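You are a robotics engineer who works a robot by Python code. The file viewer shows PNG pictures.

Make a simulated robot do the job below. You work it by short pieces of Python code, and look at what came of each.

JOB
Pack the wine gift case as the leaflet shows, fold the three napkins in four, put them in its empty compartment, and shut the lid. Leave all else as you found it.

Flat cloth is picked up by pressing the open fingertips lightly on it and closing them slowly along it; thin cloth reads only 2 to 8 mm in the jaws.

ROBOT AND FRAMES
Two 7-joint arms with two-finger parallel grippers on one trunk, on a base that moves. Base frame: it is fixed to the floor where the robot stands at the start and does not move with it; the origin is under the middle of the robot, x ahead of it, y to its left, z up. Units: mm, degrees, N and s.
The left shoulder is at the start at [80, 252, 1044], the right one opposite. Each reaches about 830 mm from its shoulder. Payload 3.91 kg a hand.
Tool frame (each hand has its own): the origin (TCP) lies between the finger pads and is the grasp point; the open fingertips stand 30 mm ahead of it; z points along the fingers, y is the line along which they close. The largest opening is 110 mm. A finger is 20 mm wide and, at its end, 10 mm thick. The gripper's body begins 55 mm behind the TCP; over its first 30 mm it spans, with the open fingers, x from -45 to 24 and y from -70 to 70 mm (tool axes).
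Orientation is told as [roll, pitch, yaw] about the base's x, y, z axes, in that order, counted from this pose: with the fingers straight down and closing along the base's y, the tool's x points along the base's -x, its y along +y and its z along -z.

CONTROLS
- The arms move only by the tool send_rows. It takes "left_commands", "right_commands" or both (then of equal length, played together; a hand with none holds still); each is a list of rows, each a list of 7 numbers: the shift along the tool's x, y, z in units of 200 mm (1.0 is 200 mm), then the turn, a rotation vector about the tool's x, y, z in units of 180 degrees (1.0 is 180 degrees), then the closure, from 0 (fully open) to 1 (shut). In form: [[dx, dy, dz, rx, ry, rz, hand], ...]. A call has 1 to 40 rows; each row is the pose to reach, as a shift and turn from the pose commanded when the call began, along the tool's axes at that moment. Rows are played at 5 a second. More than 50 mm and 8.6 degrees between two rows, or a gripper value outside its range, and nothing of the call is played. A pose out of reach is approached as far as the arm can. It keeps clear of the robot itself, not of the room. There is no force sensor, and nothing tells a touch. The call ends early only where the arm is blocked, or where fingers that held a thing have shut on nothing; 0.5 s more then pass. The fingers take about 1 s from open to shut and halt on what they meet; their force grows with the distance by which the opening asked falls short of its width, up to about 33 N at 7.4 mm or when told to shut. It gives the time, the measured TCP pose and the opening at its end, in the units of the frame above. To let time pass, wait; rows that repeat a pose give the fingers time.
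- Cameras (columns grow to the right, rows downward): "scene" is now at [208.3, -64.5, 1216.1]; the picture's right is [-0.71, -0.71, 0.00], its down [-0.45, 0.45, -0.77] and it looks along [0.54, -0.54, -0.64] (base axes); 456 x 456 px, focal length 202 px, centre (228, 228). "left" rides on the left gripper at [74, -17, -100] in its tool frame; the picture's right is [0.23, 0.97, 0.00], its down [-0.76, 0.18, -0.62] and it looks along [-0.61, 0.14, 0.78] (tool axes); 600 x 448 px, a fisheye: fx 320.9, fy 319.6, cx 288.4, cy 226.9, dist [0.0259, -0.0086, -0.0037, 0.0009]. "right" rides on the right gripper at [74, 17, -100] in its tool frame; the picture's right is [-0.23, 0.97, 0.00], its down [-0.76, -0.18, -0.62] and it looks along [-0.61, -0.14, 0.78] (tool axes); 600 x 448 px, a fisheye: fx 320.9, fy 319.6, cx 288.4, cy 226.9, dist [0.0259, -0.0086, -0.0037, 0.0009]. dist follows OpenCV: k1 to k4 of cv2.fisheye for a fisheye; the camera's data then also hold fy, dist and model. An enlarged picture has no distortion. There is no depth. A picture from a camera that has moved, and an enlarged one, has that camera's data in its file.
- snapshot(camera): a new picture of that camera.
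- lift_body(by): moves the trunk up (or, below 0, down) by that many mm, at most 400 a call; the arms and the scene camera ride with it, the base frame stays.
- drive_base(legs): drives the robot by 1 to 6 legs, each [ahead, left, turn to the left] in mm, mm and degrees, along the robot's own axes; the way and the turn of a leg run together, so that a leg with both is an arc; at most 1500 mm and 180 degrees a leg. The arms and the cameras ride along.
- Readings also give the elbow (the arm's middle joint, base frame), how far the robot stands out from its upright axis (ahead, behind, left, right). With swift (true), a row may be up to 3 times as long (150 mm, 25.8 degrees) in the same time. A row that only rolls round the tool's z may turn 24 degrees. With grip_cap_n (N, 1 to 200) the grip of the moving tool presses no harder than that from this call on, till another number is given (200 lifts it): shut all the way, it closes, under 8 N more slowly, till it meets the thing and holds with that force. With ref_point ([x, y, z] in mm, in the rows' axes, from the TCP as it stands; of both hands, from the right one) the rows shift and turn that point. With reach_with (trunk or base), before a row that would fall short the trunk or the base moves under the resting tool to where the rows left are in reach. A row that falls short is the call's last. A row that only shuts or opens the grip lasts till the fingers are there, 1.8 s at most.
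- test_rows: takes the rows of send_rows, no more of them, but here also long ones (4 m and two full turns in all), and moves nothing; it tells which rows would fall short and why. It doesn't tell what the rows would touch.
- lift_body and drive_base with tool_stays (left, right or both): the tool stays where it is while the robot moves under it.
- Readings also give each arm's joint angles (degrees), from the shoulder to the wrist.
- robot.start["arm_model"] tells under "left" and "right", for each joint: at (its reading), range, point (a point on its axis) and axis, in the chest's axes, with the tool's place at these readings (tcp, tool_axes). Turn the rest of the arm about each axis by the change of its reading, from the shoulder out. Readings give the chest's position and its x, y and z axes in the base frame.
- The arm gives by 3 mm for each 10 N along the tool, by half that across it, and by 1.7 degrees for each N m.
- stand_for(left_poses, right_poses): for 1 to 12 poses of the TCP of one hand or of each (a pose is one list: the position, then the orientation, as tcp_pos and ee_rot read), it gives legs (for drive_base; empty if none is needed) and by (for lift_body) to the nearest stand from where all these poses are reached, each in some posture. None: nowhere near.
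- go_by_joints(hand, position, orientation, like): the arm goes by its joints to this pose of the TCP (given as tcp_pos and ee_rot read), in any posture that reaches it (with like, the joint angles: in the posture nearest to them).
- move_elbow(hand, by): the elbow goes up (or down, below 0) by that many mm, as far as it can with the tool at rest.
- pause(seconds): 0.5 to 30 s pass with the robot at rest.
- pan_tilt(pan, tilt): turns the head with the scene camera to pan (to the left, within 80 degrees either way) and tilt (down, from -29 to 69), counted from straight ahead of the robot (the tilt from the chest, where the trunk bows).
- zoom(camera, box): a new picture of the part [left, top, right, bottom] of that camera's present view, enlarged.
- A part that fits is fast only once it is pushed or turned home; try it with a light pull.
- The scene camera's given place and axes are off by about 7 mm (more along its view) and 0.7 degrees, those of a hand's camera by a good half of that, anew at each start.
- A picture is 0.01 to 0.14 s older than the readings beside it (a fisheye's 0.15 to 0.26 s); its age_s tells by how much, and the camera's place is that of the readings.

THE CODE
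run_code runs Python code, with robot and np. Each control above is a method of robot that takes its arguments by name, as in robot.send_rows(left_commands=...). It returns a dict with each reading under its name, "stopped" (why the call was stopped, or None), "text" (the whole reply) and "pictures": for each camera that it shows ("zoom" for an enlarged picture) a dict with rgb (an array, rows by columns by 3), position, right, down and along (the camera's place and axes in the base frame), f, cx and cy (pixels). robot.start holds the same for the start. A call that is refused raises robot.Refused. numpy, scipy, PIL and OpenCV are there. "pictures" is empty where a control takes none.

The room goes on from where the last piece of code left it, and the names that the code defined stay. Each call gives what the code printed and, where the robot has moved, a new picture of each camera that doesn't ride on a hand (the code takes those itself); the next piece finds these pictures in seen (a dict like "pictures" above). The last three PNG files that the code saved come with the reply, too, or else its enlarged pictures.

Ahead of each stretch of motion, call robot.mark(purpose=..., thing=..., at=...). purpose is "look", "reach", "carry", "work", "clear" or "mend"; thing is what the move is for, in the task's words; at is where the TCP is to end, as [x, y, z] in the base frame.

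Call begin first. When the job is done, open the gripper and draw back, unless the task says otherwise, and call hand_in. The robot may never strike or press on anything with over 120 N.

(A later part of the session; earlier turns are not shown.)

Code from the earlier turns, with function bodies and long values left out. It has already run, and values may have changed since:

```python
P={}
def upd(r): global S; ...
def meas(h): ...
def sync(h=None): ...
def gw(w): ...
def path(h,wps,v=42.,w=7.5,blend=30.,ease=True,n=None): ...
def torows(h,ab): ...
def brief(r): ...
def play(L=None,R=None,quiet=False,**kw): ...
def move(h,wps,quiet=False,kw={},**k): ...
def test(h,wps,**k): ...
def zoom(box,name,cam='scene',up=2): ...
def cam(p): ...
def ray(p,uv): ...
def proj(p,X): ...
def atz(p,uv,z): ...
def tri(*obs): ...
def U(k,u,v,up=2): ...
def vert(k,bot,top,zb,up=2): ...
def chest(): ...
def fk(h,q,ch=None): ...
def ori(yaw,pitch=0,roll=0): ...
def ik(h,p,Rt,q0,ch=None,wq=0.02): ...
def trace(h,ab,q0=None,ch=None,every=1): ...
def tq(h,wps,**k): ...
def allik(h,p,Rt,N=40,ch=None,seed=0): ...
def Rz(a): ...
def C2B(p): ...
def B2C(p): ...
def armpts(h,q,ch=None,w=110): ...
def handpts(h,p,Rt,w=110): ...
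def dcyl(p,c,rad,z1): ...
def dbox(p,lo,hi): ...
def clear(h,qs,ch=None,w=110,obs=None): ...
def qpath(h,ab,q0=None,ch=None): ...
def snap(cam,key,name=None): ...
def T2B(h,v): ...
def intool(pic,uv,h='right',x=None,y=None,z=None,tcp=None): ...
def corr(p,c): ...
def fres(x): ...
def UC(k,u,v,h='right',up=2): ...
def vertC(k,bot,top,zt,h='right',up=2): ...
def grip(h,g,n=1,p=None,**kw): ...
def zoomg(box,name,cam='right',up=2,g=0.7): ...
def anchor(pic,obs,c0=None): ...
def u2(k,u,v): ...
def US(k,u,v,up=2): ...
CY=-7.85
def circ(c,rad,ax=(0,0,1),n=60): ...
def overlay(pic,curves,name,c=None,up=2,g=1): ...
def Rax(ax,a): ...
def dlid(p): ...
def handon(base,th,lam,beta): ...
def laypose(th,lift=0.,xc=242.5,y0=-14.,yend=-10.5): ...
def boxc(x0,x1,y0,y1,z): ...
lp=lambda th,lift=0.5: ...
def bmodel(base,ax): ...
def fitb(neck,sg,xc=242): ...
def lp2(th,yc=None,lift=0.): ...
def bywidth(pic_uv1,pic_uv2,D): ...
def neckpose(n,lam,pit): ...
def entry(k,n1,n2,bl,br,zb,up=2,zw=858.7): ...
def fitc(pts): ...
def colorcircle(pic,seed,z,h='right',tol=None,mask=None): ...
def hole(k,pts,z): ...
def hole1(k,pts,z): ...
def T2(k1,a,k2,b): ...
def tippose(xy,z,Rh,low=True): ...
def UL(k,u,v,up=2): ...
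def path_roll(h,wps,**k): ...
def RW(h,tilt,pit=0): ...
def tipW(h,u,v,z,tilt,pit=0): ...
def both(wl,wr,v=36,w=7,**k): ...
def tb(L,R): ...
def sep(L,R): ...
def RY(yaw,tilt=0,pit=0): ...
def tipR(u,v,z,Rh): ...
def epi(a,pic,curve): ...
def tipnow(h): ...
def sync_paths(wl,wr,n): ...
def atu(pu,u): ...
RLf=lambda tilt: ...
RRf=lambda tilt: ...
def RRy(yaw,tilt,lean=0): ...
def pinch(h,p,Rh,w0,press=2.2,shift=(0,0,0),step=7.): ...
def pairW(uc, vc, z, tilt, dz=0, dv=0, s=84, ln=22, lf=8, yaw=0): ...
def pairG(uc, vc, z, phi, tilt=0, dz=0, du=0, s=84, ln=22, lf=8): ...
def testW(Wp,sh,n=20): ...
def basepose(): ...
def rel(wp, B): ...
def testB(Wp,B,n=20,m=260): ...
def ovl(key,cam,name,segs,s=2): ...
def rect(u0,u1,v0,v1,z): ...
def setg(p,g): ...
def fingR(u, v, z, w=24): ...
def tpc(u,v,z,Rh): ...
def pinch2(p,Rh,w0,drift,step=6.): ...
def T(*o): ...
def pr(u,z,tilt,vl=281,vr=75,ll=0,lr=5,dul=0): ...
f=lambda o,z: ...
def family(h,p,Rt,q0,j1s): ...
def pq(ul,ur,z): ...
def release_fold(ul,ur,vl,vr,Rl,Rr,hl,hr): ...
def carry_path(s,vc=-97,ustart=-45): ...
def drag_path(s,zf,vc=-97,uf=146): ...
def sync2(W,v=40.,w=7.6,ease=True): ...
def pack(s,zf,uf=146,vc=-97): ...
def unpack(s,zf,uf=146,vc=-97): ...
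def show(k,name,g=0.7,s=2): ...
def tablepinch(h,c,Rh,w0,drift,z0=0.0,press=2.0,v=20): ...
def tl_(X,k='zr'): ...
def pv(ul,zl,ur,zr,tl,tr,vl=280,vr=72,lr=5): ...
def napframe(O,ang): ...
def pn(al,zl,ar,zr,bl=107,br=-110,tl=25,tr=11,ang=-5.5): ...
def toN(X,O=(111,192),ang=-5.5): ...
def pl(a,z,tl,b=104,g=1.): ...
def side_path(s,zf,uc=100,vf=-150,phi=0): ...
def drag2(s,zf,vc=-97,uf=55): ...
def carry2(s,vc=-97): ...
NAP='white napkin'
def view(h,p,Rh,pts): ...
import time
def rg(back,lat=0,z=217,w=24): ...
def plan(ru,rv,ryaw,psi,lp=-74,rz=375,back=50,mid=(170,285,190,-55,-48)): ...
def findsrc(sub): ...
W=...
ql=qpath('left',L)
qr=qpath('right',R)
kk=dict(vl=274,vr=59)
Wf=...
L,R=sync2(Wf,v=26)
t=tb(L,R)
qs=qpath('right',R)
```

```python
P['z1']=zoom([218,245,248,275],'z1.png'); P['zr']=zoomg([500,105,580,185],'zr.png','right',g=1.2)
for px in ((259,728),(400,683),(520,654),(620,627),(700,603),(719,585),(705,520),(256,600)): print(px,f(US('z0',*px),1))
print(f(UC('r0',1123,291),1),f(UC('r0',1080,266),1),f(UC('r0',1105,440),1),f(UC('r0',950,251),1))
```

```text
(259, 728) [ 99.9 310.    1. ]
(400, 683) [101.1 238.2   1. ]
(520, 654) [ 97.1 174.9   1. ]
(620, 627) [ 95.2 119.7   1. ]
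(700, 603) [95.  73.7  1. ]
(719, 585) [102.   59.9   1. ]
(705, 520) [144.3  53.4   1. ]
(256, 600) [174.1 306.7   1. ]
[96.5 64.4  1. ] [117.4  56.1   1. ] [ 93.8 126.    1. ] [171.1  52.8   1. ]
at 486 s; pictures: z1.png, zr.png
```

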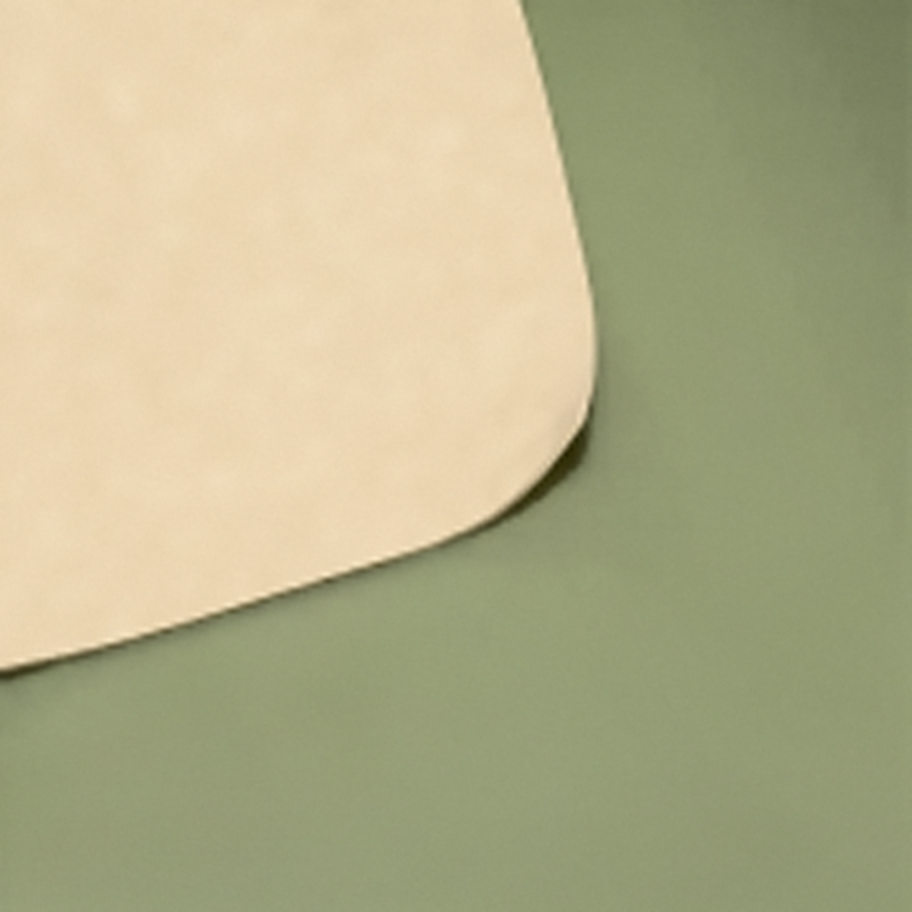

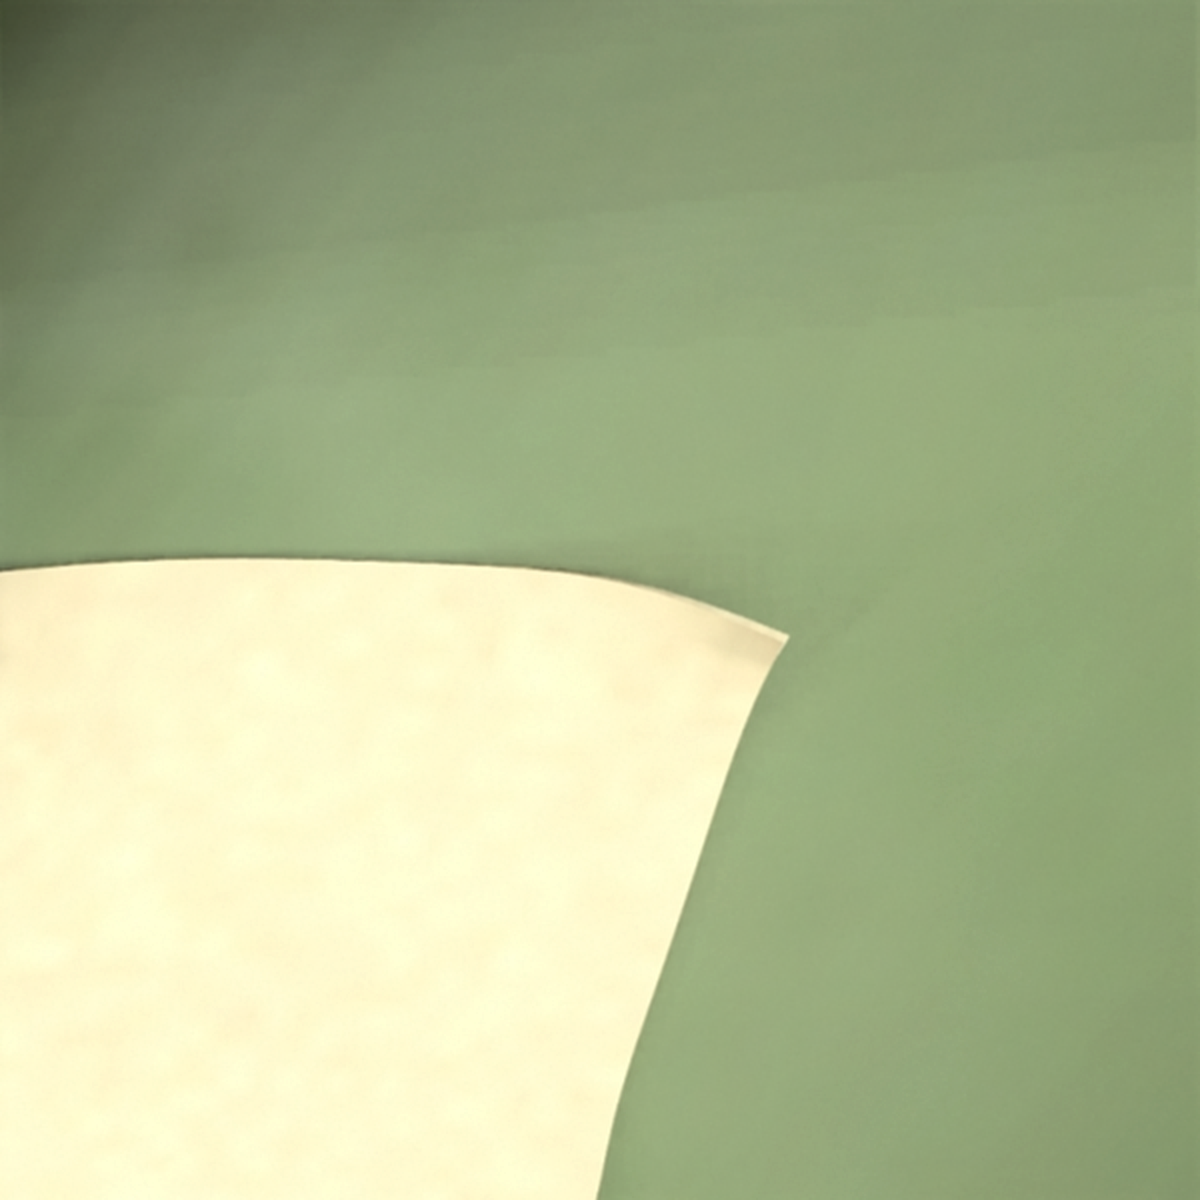

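```python
def pw2(ul,zl,ur,zr,vl,vr,tl=22,tr=10): return (*tipR(ul,vl,zl,RY(-90,tl,0)),1.),(*tipR(ur,vr,zr,RY(97,tr,8)),1.)
Wb=[pw2(220,103,216,95,283,68),pw2(190,77,188,70,288,73),pw2(152,39,152,35,290.5,75.5),pw2(133,23,134,21,290.5,75.5)]
L,R=sync2(Wb,v=24); t=tb(L,R); print(len(L),sep(L,R),t); qs=qpath('right',R); print([int(fk('right',q)[2][3][2]) for q in qs],np.round(qs)[:,6])
if 'every row' in t:
    robot.mark(purpose='work',thing=NAP,at=list(R[-1][0]))
    r=play(L=L,R=R); print(tipnow('left'),tipnow('right'))
    P['z0']=zoom([100,180,280,360],'z0.png'); P['zl']=zoomg([160,50,420,310],'zl.png','left',g=0.9); P['zr']=zoomg([150,50,410,310],'zr.png','right',g=0.9)
```

```text
10 [215. 216. 215. 215. 215. 215. 215. 215. 215. 215.] every row is in reach
[1206, 1214, 1220, 1223, 1219, 1215, 1210, 1205, 1189, 1156] [148. 151. 153. 155. 159. 162. 166. 170. 172. 172.]
t=488.4 stopped=None
 left: [682.7 -49.5 849.7] [ 21.9   0.2 -97.8] w=1.8 q=[ 125.1   36.4 -117.4  133.3   56.2  -76.9   22.7] elb=[ 701.9  232.1 1139.9]
 right: [ 660.5 -259.2  849.3] [-9.9  9.3 87.7] w=2.0 q=[ 125.3   16.5 -112.9  110.4 -102.7   75.6  171.6] elb=[ 532.9 -497.1 1149. ]
[133.  290.5  23. ] [134.   75.5  21. ]
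at 488 s; pictures: scene, z0.png, zl.png, zr.png
```

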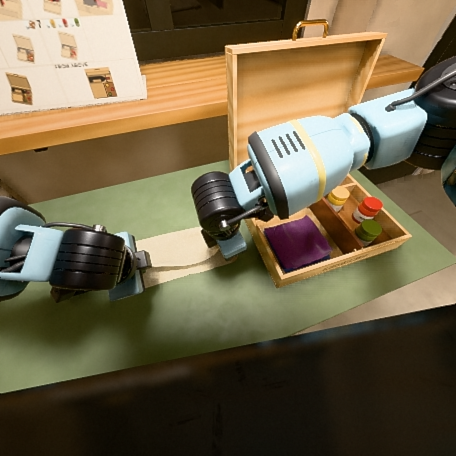

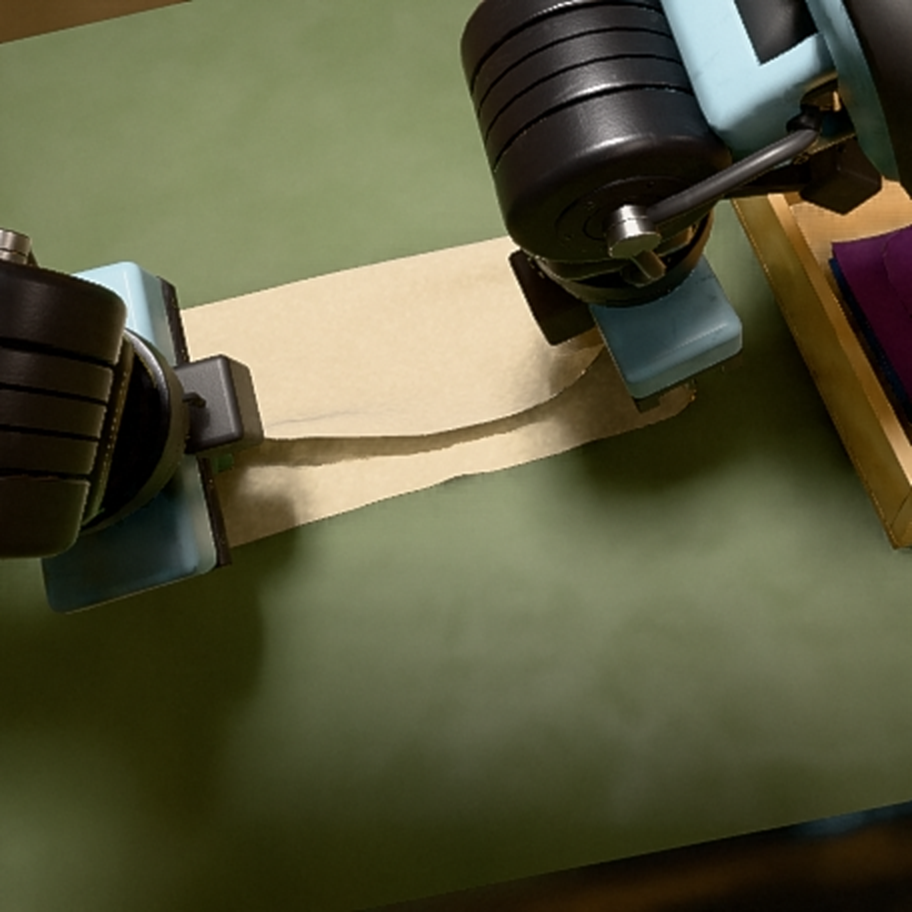

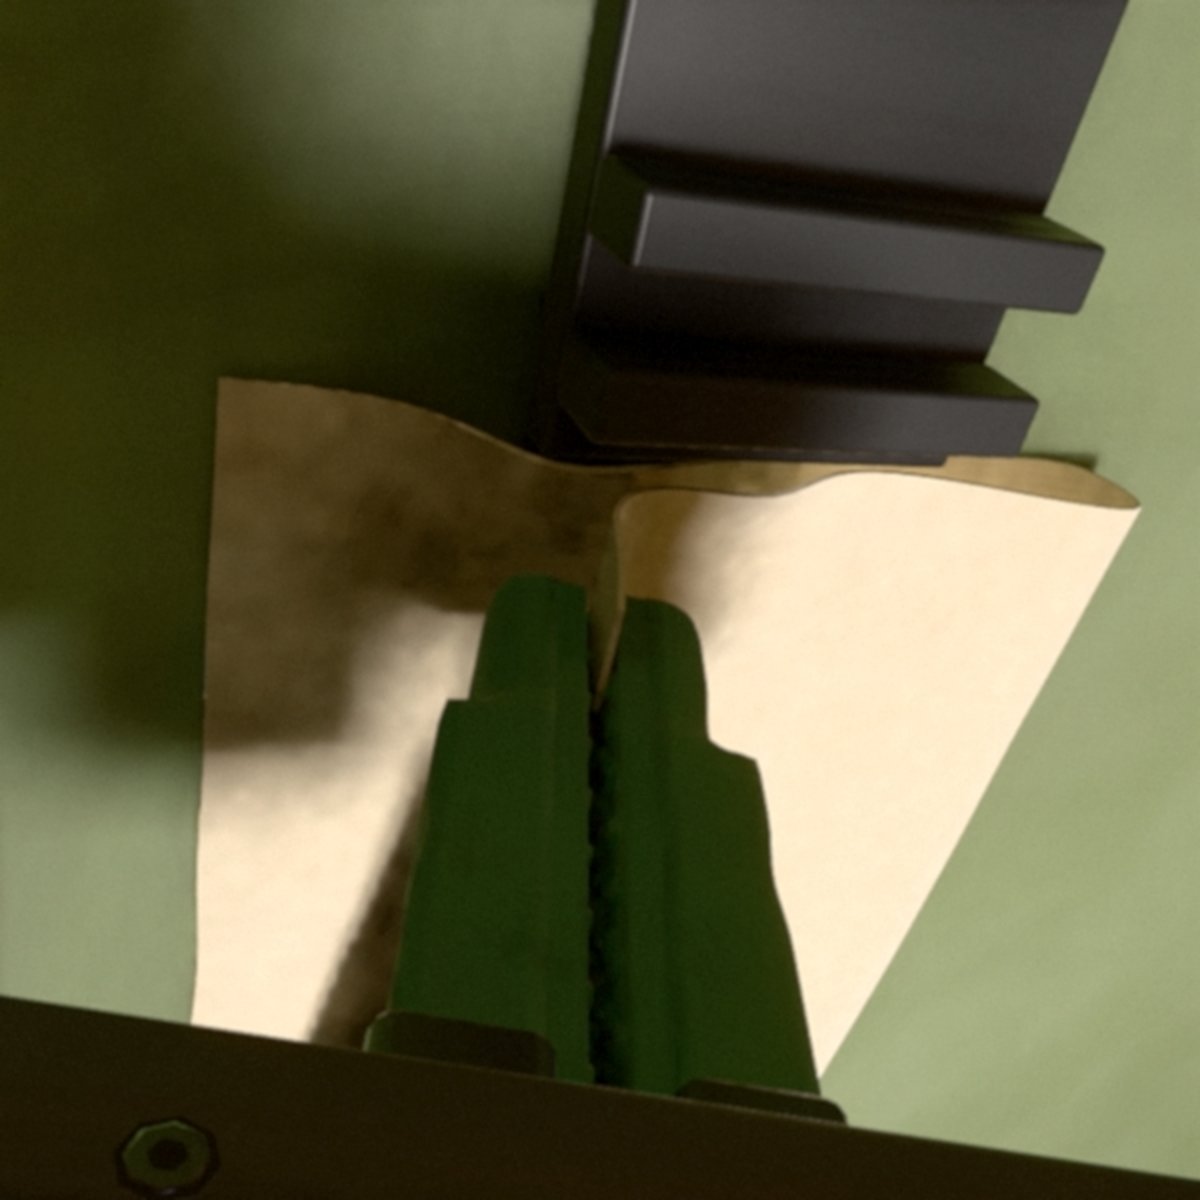

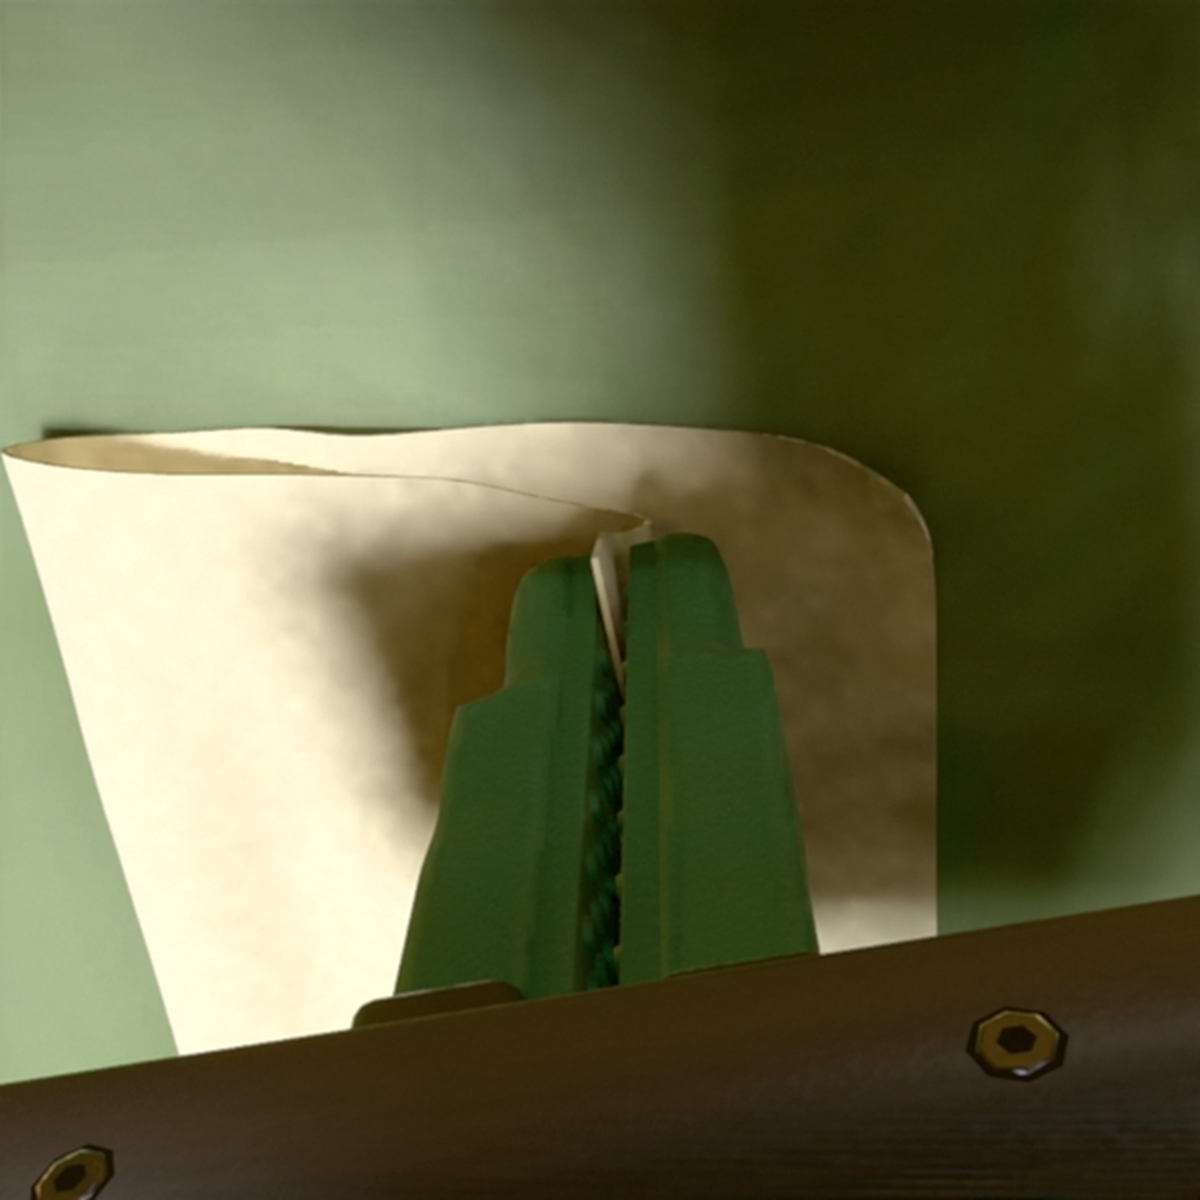

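```python
print('L low corner',f(UL('zl',219,378),1),'low edge',f(UL('zl',197,950),1),'fold',f(UL('zl',1140,506),6),f(UL('zl',820,1075),6),'top side edge',f(UL('zl',630,495),6),f(UL('zl',870,472),4))
print('R low corner',f(UC('zr',925,520),4),'low edge',f(UC('zr',937,900),1),f(UC('zr',600,423),1),'fold',f(UC('zr',3,452),6),f(UC('zr',178,1052),6),'top side',f(UC('zr',450,480),4),f(UC('zr',650,522),10))
for px in ((270,438),(400,437),(480,424),(550,400),(590,365)): print(px,f(US('z0',*px),14))
for px in ((190,308),(350,270),(505,237)): print(px,f(US('z0',*px),8))
print(f(US('z0',400,493),1))
```

```text
L low corner [ 94.6 314.2   1. ] low edge [ 95.1 227.3   1. ] fold [232.1 307.7   6. ] [226.2 173.9   6. ] top side edge [144.4 305.5   6. ] [181.2 309.6   4. ]
R low corner [99.9 70.8  4. ] low edge [ 97.3 129.4   1. ] [140.9  57.6   1. ] fold [225.5  56.1   6. ] [232.4 164.6   6. ] top side [161.4  63.2   4. ] [133.5  68.   10. ]
(270, 438) [139.7 264.3  14. ]
(400, 437) [120.7 205.3  14. ]
(480, 424) [115.3 167.5  14. ]
(550, 400) [117.1 132.1  14. ]
(590, 365) [129.5 108.1  14. ]
(190, 308) [231.1 297.3   8. ]
(350, 270) [228.8 213.8   8. ]
(505, 237) [223.8 129.3   8. ]
[ 98.9 211.9   1. ]
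at 488 s; pictures: none, as the robot has not moved
```

```python
Rl=RY(-90,22,0); Rr=RY(100,8,8); ul,ur,vl,vr=119,123,291.5,73.5
L,R=sync2([((*tipR(ul+4,vl,16,Rl),1.),(*tipR(ur+3,vr,15.5,Rr),1.)),((*tipR(ul,vl,12.5,Rl),1.),(*tipR(ur,vr,12.5,Rr),1.))],v=10); print(len(L),sep(L,R),tb(L,R))
robot.mark(purpose='work',thing=NAP,at=list(R[-1][0]))
r=play(L=L,R=R,quiet=True)
P['z0']=zoom([100,180,280,360],'z0.png')
print(f(US('z0',350,275),8))
RN=ori(CY+0,-22); RF=ori(CY+180,-8)
hl=(*tipR(107,185,40,RN),gw(38)); hr=(*tipR(205,183,52,RF),gw(38))
L,R=release_fold(ul,ur,vl,vr,Rl,Rr,hl,hr); t=tb(L,R); qs=qpath('right',R); print(len(L),t,[int(fk('right',q)[2][3][2]) for q in qs])
P['zl']=zoomg([160,50,420,310],'zl.png','left',g=0.9); P['zr']=zoomg([150,50,410,310],'zr.png','right',g=0.9)
```

```text
4 [216. 218. 218. 218.] every row is in reach
[225.6 213.9   8. ]
17 every row is in reach [1145, 1146, 1150, 1158, 1164, 1168, 1166, 1161, 1156, 1151, 1145, 1139, 1133, 1127, 1121, 1118, 1116]
at 490 s; pictures: scene, z0.png, zl.png, zr.png
```

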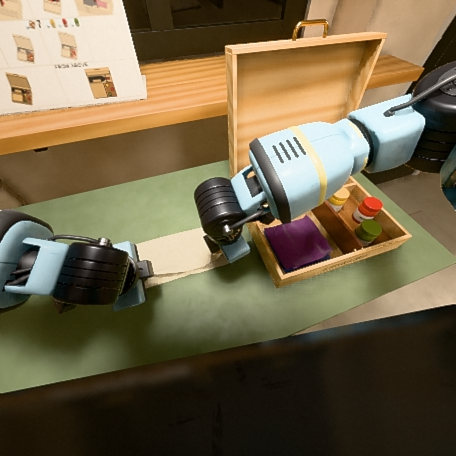

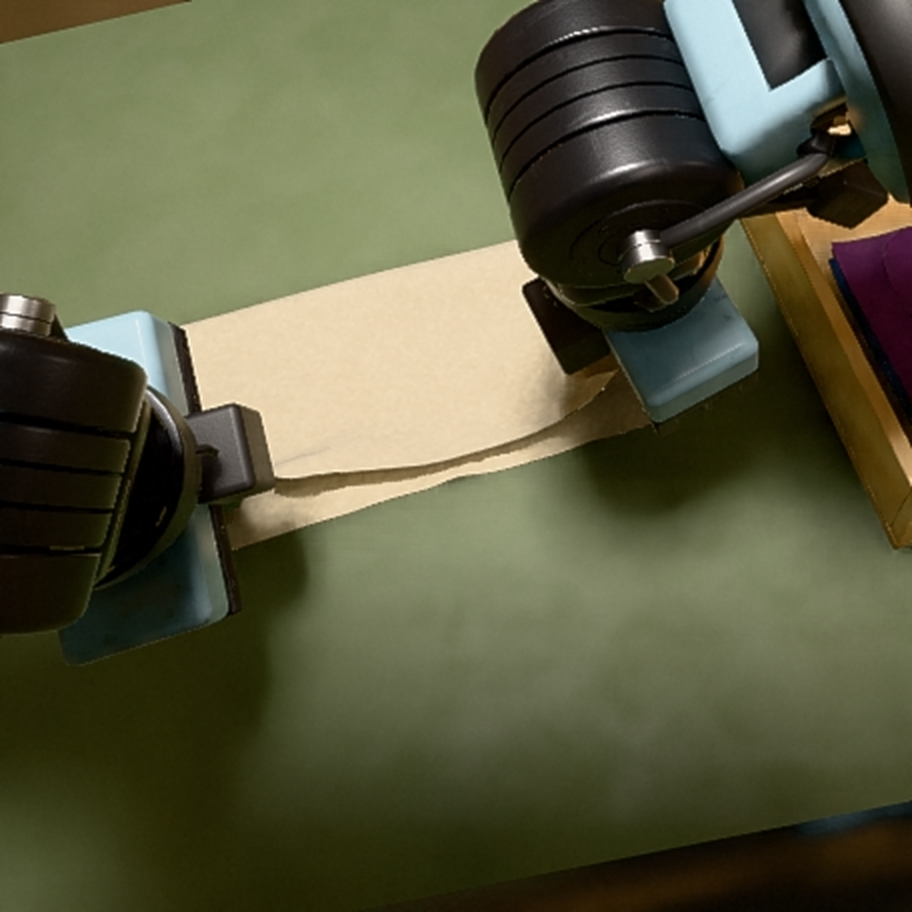

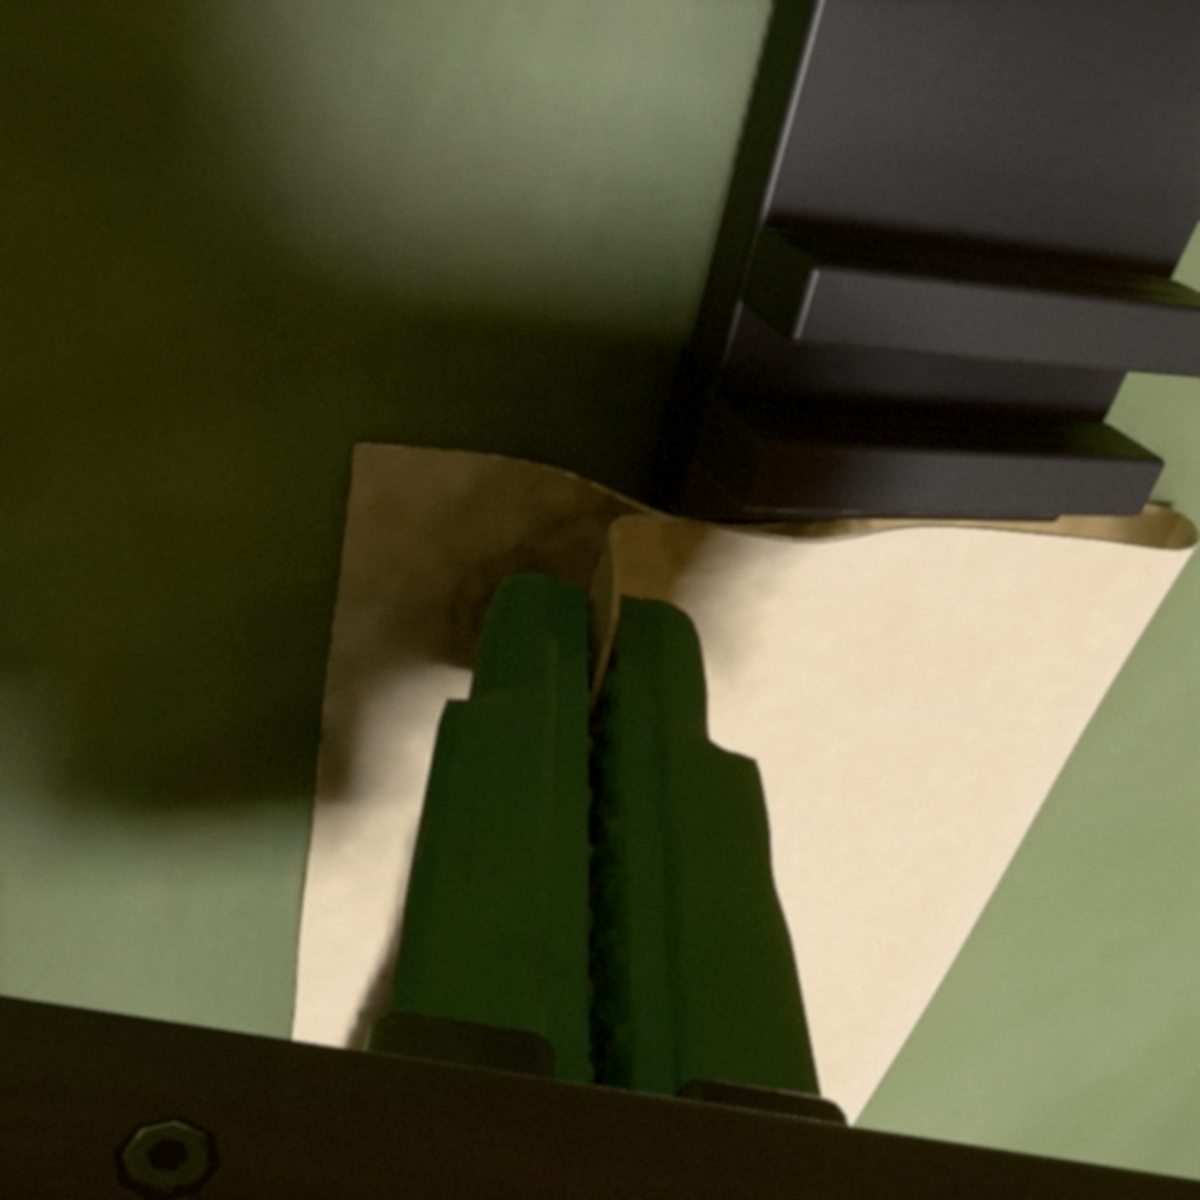

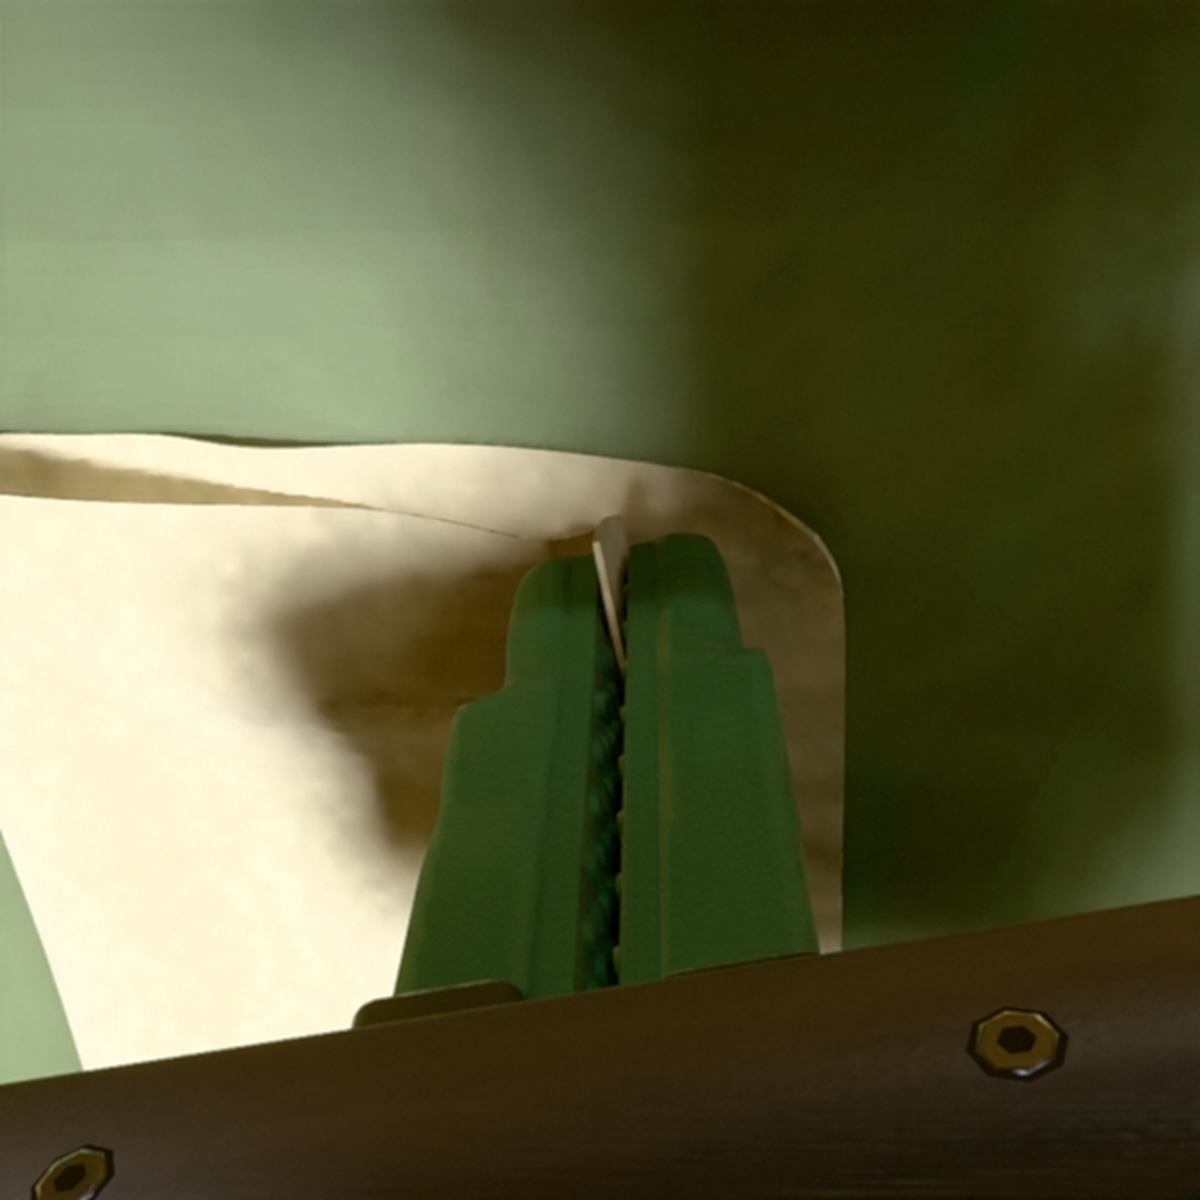

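```python
robot.mark(purpose='reach',thing=NAP,at=list(hl[0]))
if 'every row' in t: r=play(L=L,R=R)
snap('left','l0'); snap('right','r0'); ovl('l0','left','a.png',[]); ovl('r0','right','b.png',[]); P['z0']=zoom([100,180,280,360],'z0.png')
```

```text
t=493.6 stopped=None
 left: [ 642.9 -150.3  866.5] [  0.2 -21.9  -8. ] w=38.8 q=[109.8  19.6 -97.3 124.6  57.8 -95.5 113.9] elb=[ 711.1  134.1 1069. ]
 right: [ 754.3 -167.5  880.7] [ -0.1  -8.2 172.2] w=37.8 q=[ 118.4   -2.6 -100.3   65.8  -78.4   84.8   58.7] elb=[ 568.9 -390.9 1116. ]
at 494 s; pictures: scene, a.png, b.png, z0.png
```

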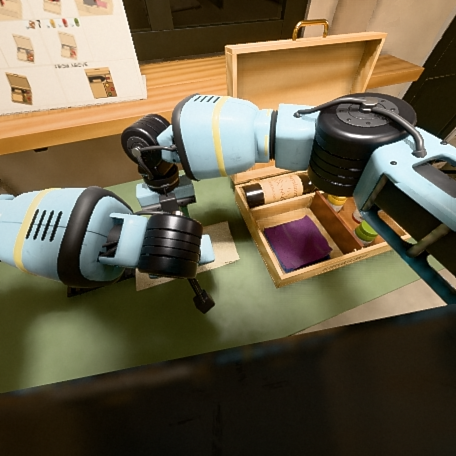

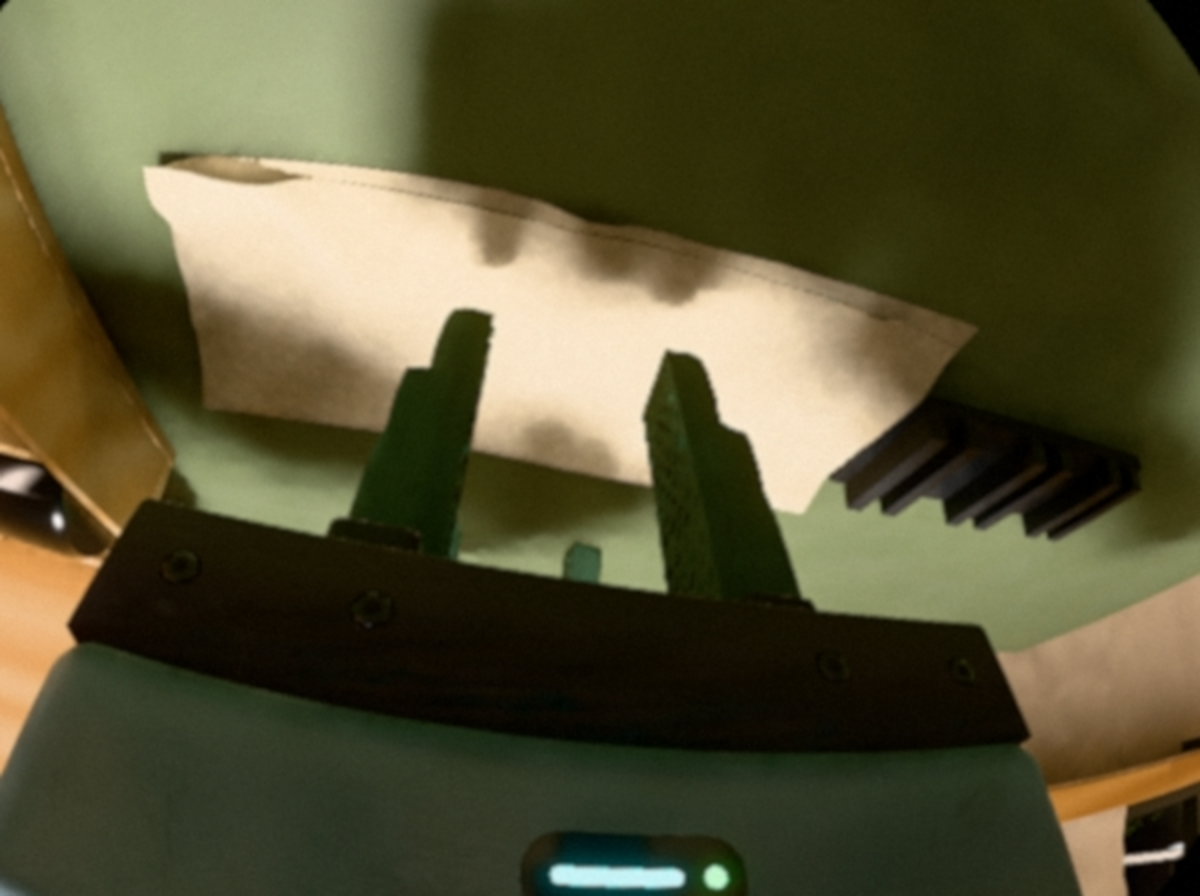

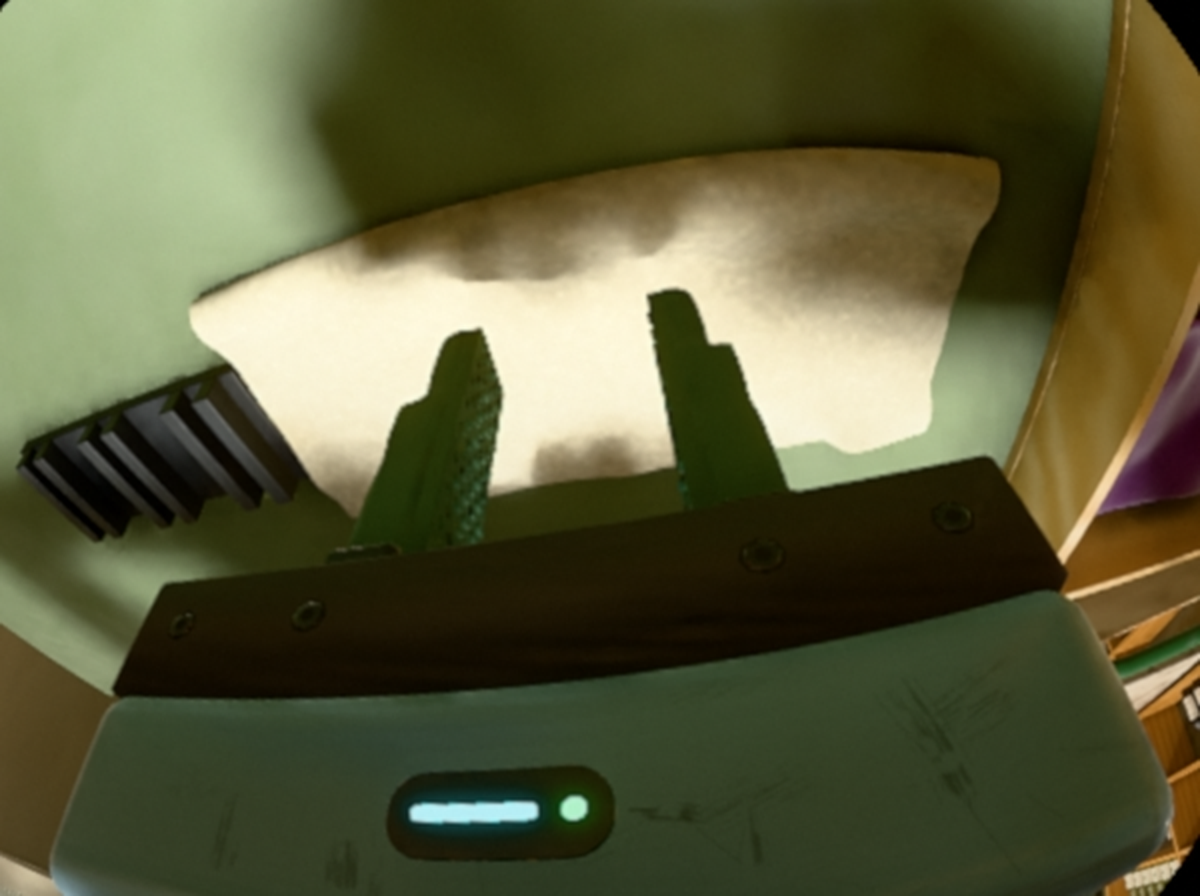

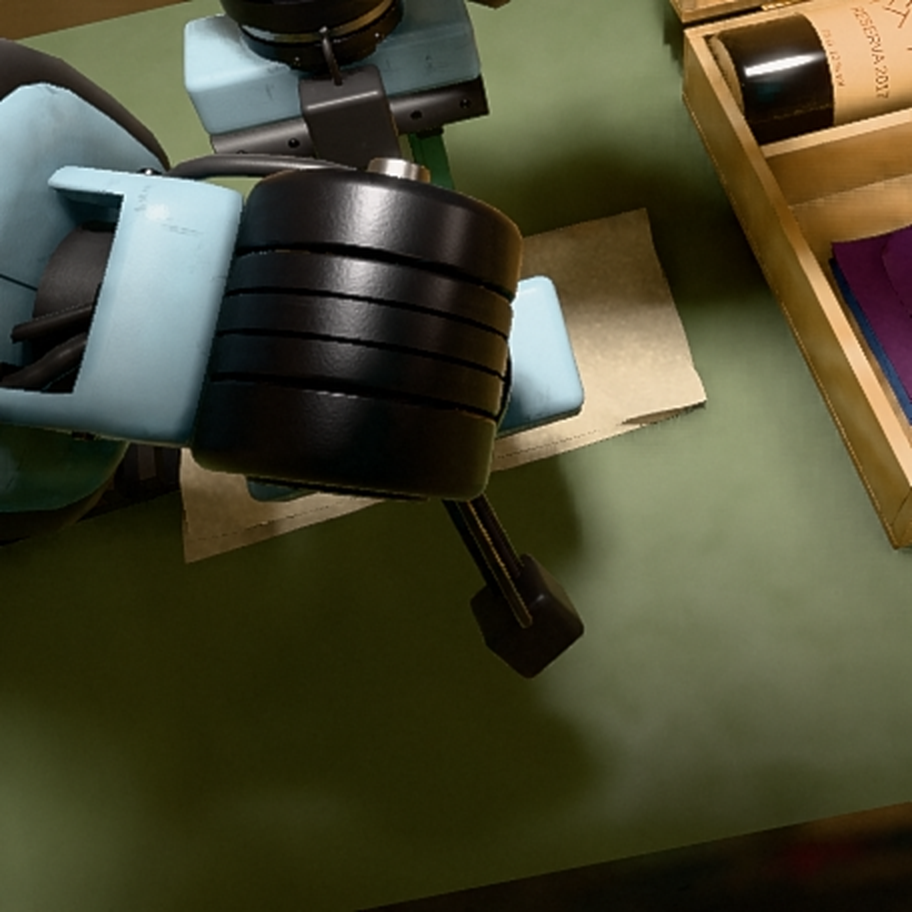

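```python
for nm,px,z in (('topR',(144,166),5),('lowL',(978,330),1),('low a',(450,182),1),('low b',(520,196),1),('low c',(590,223),3),('low d',(700,244),1),('top a',(450,198),2),('top b',(520,214),2),('top c',(600,234),4),('top d',(700,259),2),('foldR',(204,407),4),('foldL',(802,512),6)):
    print(nm,f(UL('l0',*px),z))
for nm,px,z in (('foldR',(998,163),4),('foldL',(191,310),5),('f1',(450,205),3),('f2',(560,180),3),('f3',(700,156),3),('nearR',(930,428),5)):
    print(nm,f(UC('r0',*px),z))
print(f(US('z0',186,562),1),f(US('z0',706,402),5),f(US('z0',646,209),5))
P['zl']=zoomg([60,55,170,125],'zl.png','left',g=1.2); P['zl2']=zoomg([210,70,380,170],'zl2.png','left',g=1.2)
```

```text
topR [92.6 60.1  5. ]
lowL [ 93.2 310.2   1. ]
low a [ 90.3 147.6   1. ]
low b [ 90.9 165.7   1. ]
low c [ 93.4 184.4   3. ]
low d [ 93.4 214.1   1. ]
top a [ 94.7 148.2   2. ]
top b [ 95.9 166.5   2. ]
top c [ 95.5 187.6   4. ]
top d [ 97.7 215.6   2. ]
foldR [223.6  42.9   4. ]
foldL [221.5 313.9   6. ]
foldR [214.7  44.7   4. ]
foldL [221.6 313.    5. ]
f1 [227.9 214.2   3. ]
f2 [227.3 181.8   3. ]
f3 [226.6 142.    3. ]
nearR [97.6 54.1  5. ]
[ 96.9 310.2   1. ] [96.1 57.8  5. ] [219.9  48.5   5. ]
at 494 s; pictures: zl.png, zl2.png
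```

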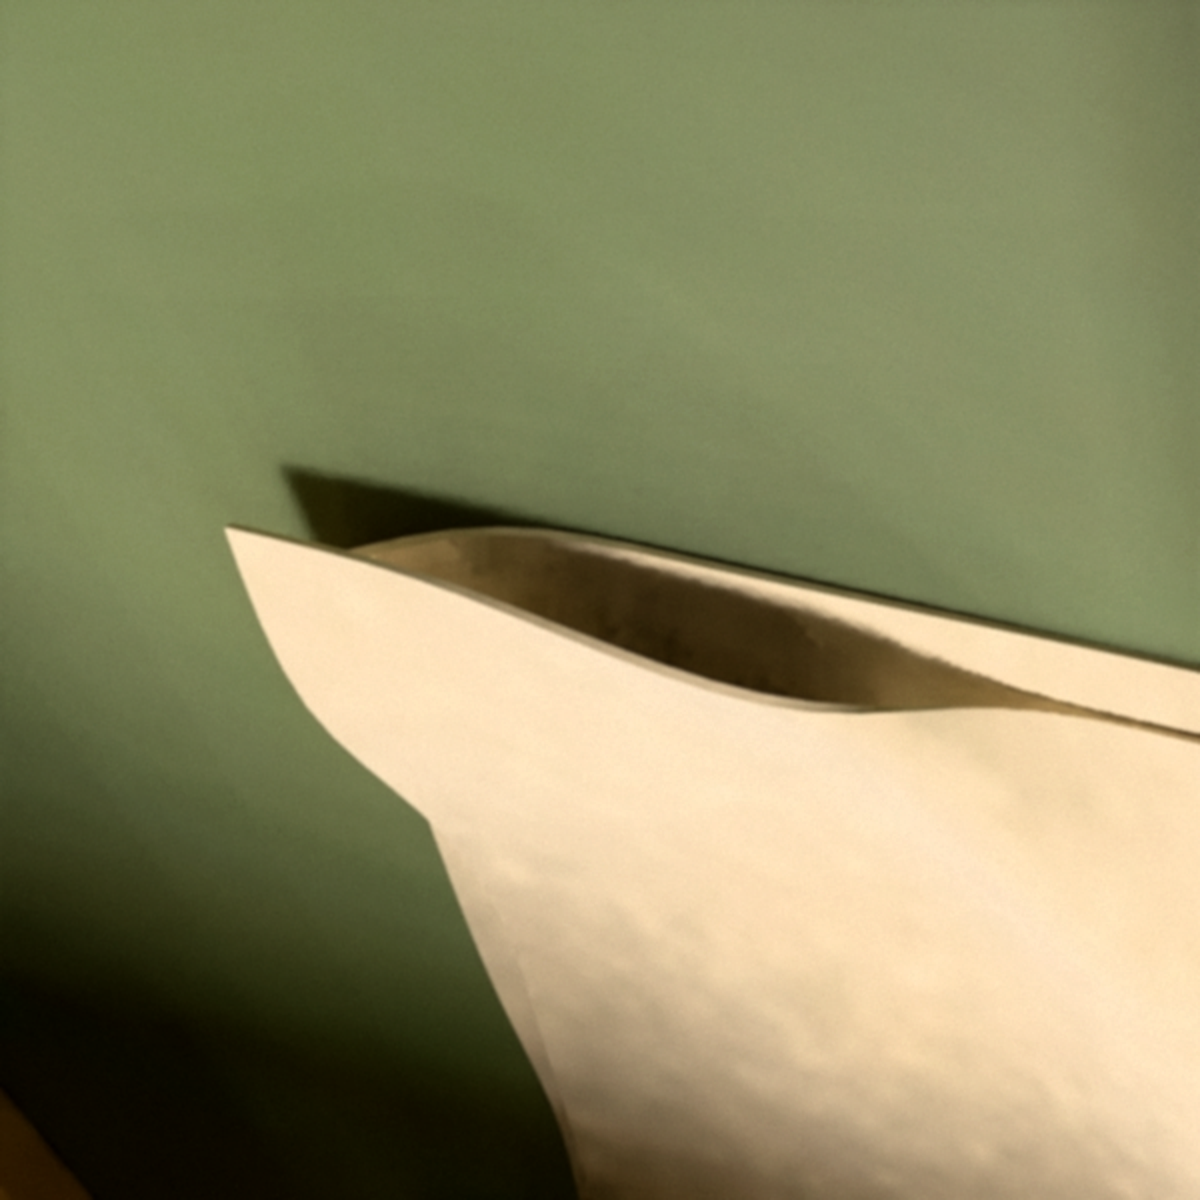

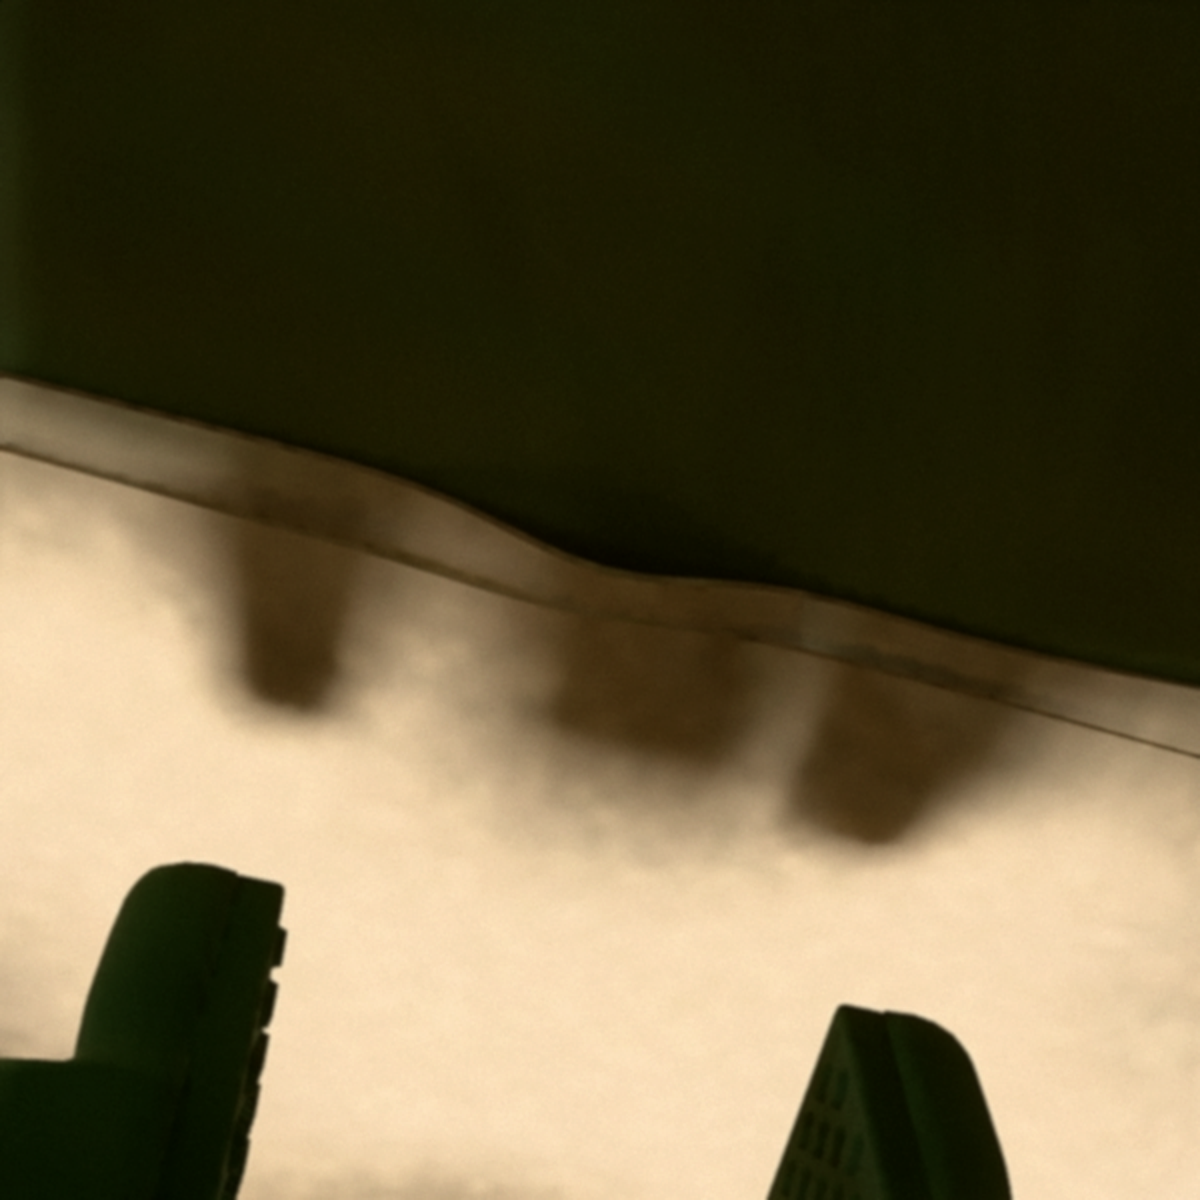

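```python
ang=-2.3
RN=ori(CY+ang,-22); RF=ori(CY+180+ang,-8)
pL=tpc(105,184,3,RN); pR=tpc(211,180,4.5,RF); g=gw(38)
L,R=both([(pL+[0,0,10],RN,g),(pL,RN,g)],[(pR+[0,0,12],RF,g),(pR,RF,g)],v=18,blend=6)
print(len(L),tb(L,R))
robot.mark(purpose='reach',thing=NAP,at=list(pL))
r=play(L=L,R=R)
P['zl']=zoomg([215,125,375,215],'zl.png',cam='left',g=0.8); P['zr']=zoomg([190,90,390,240],'zr.png',cam='right',g=0.8)
```

```text
5 every row is in reach
t=494.8 stopped=None
 left: [ 640.7 -150.4  832.9] [  0.1 -21.9 -10.1] w=38.8 q=[ 106.5   19.7 -100.5  123.3   52.5  -92.6  112.3] elb=[ 707.1  136.  1049. ]
 right: [ 759.6 -172.   834.4] [ -0.1  -8.2 170.1] w=37.8 q=[ 114.    -3.5 -102.5   62.1  -80.8   81.4   58.1] elb=[ 569.  -385.2 1088.9]
at 495 s; pictures: scene, zl.png, zr.png
```

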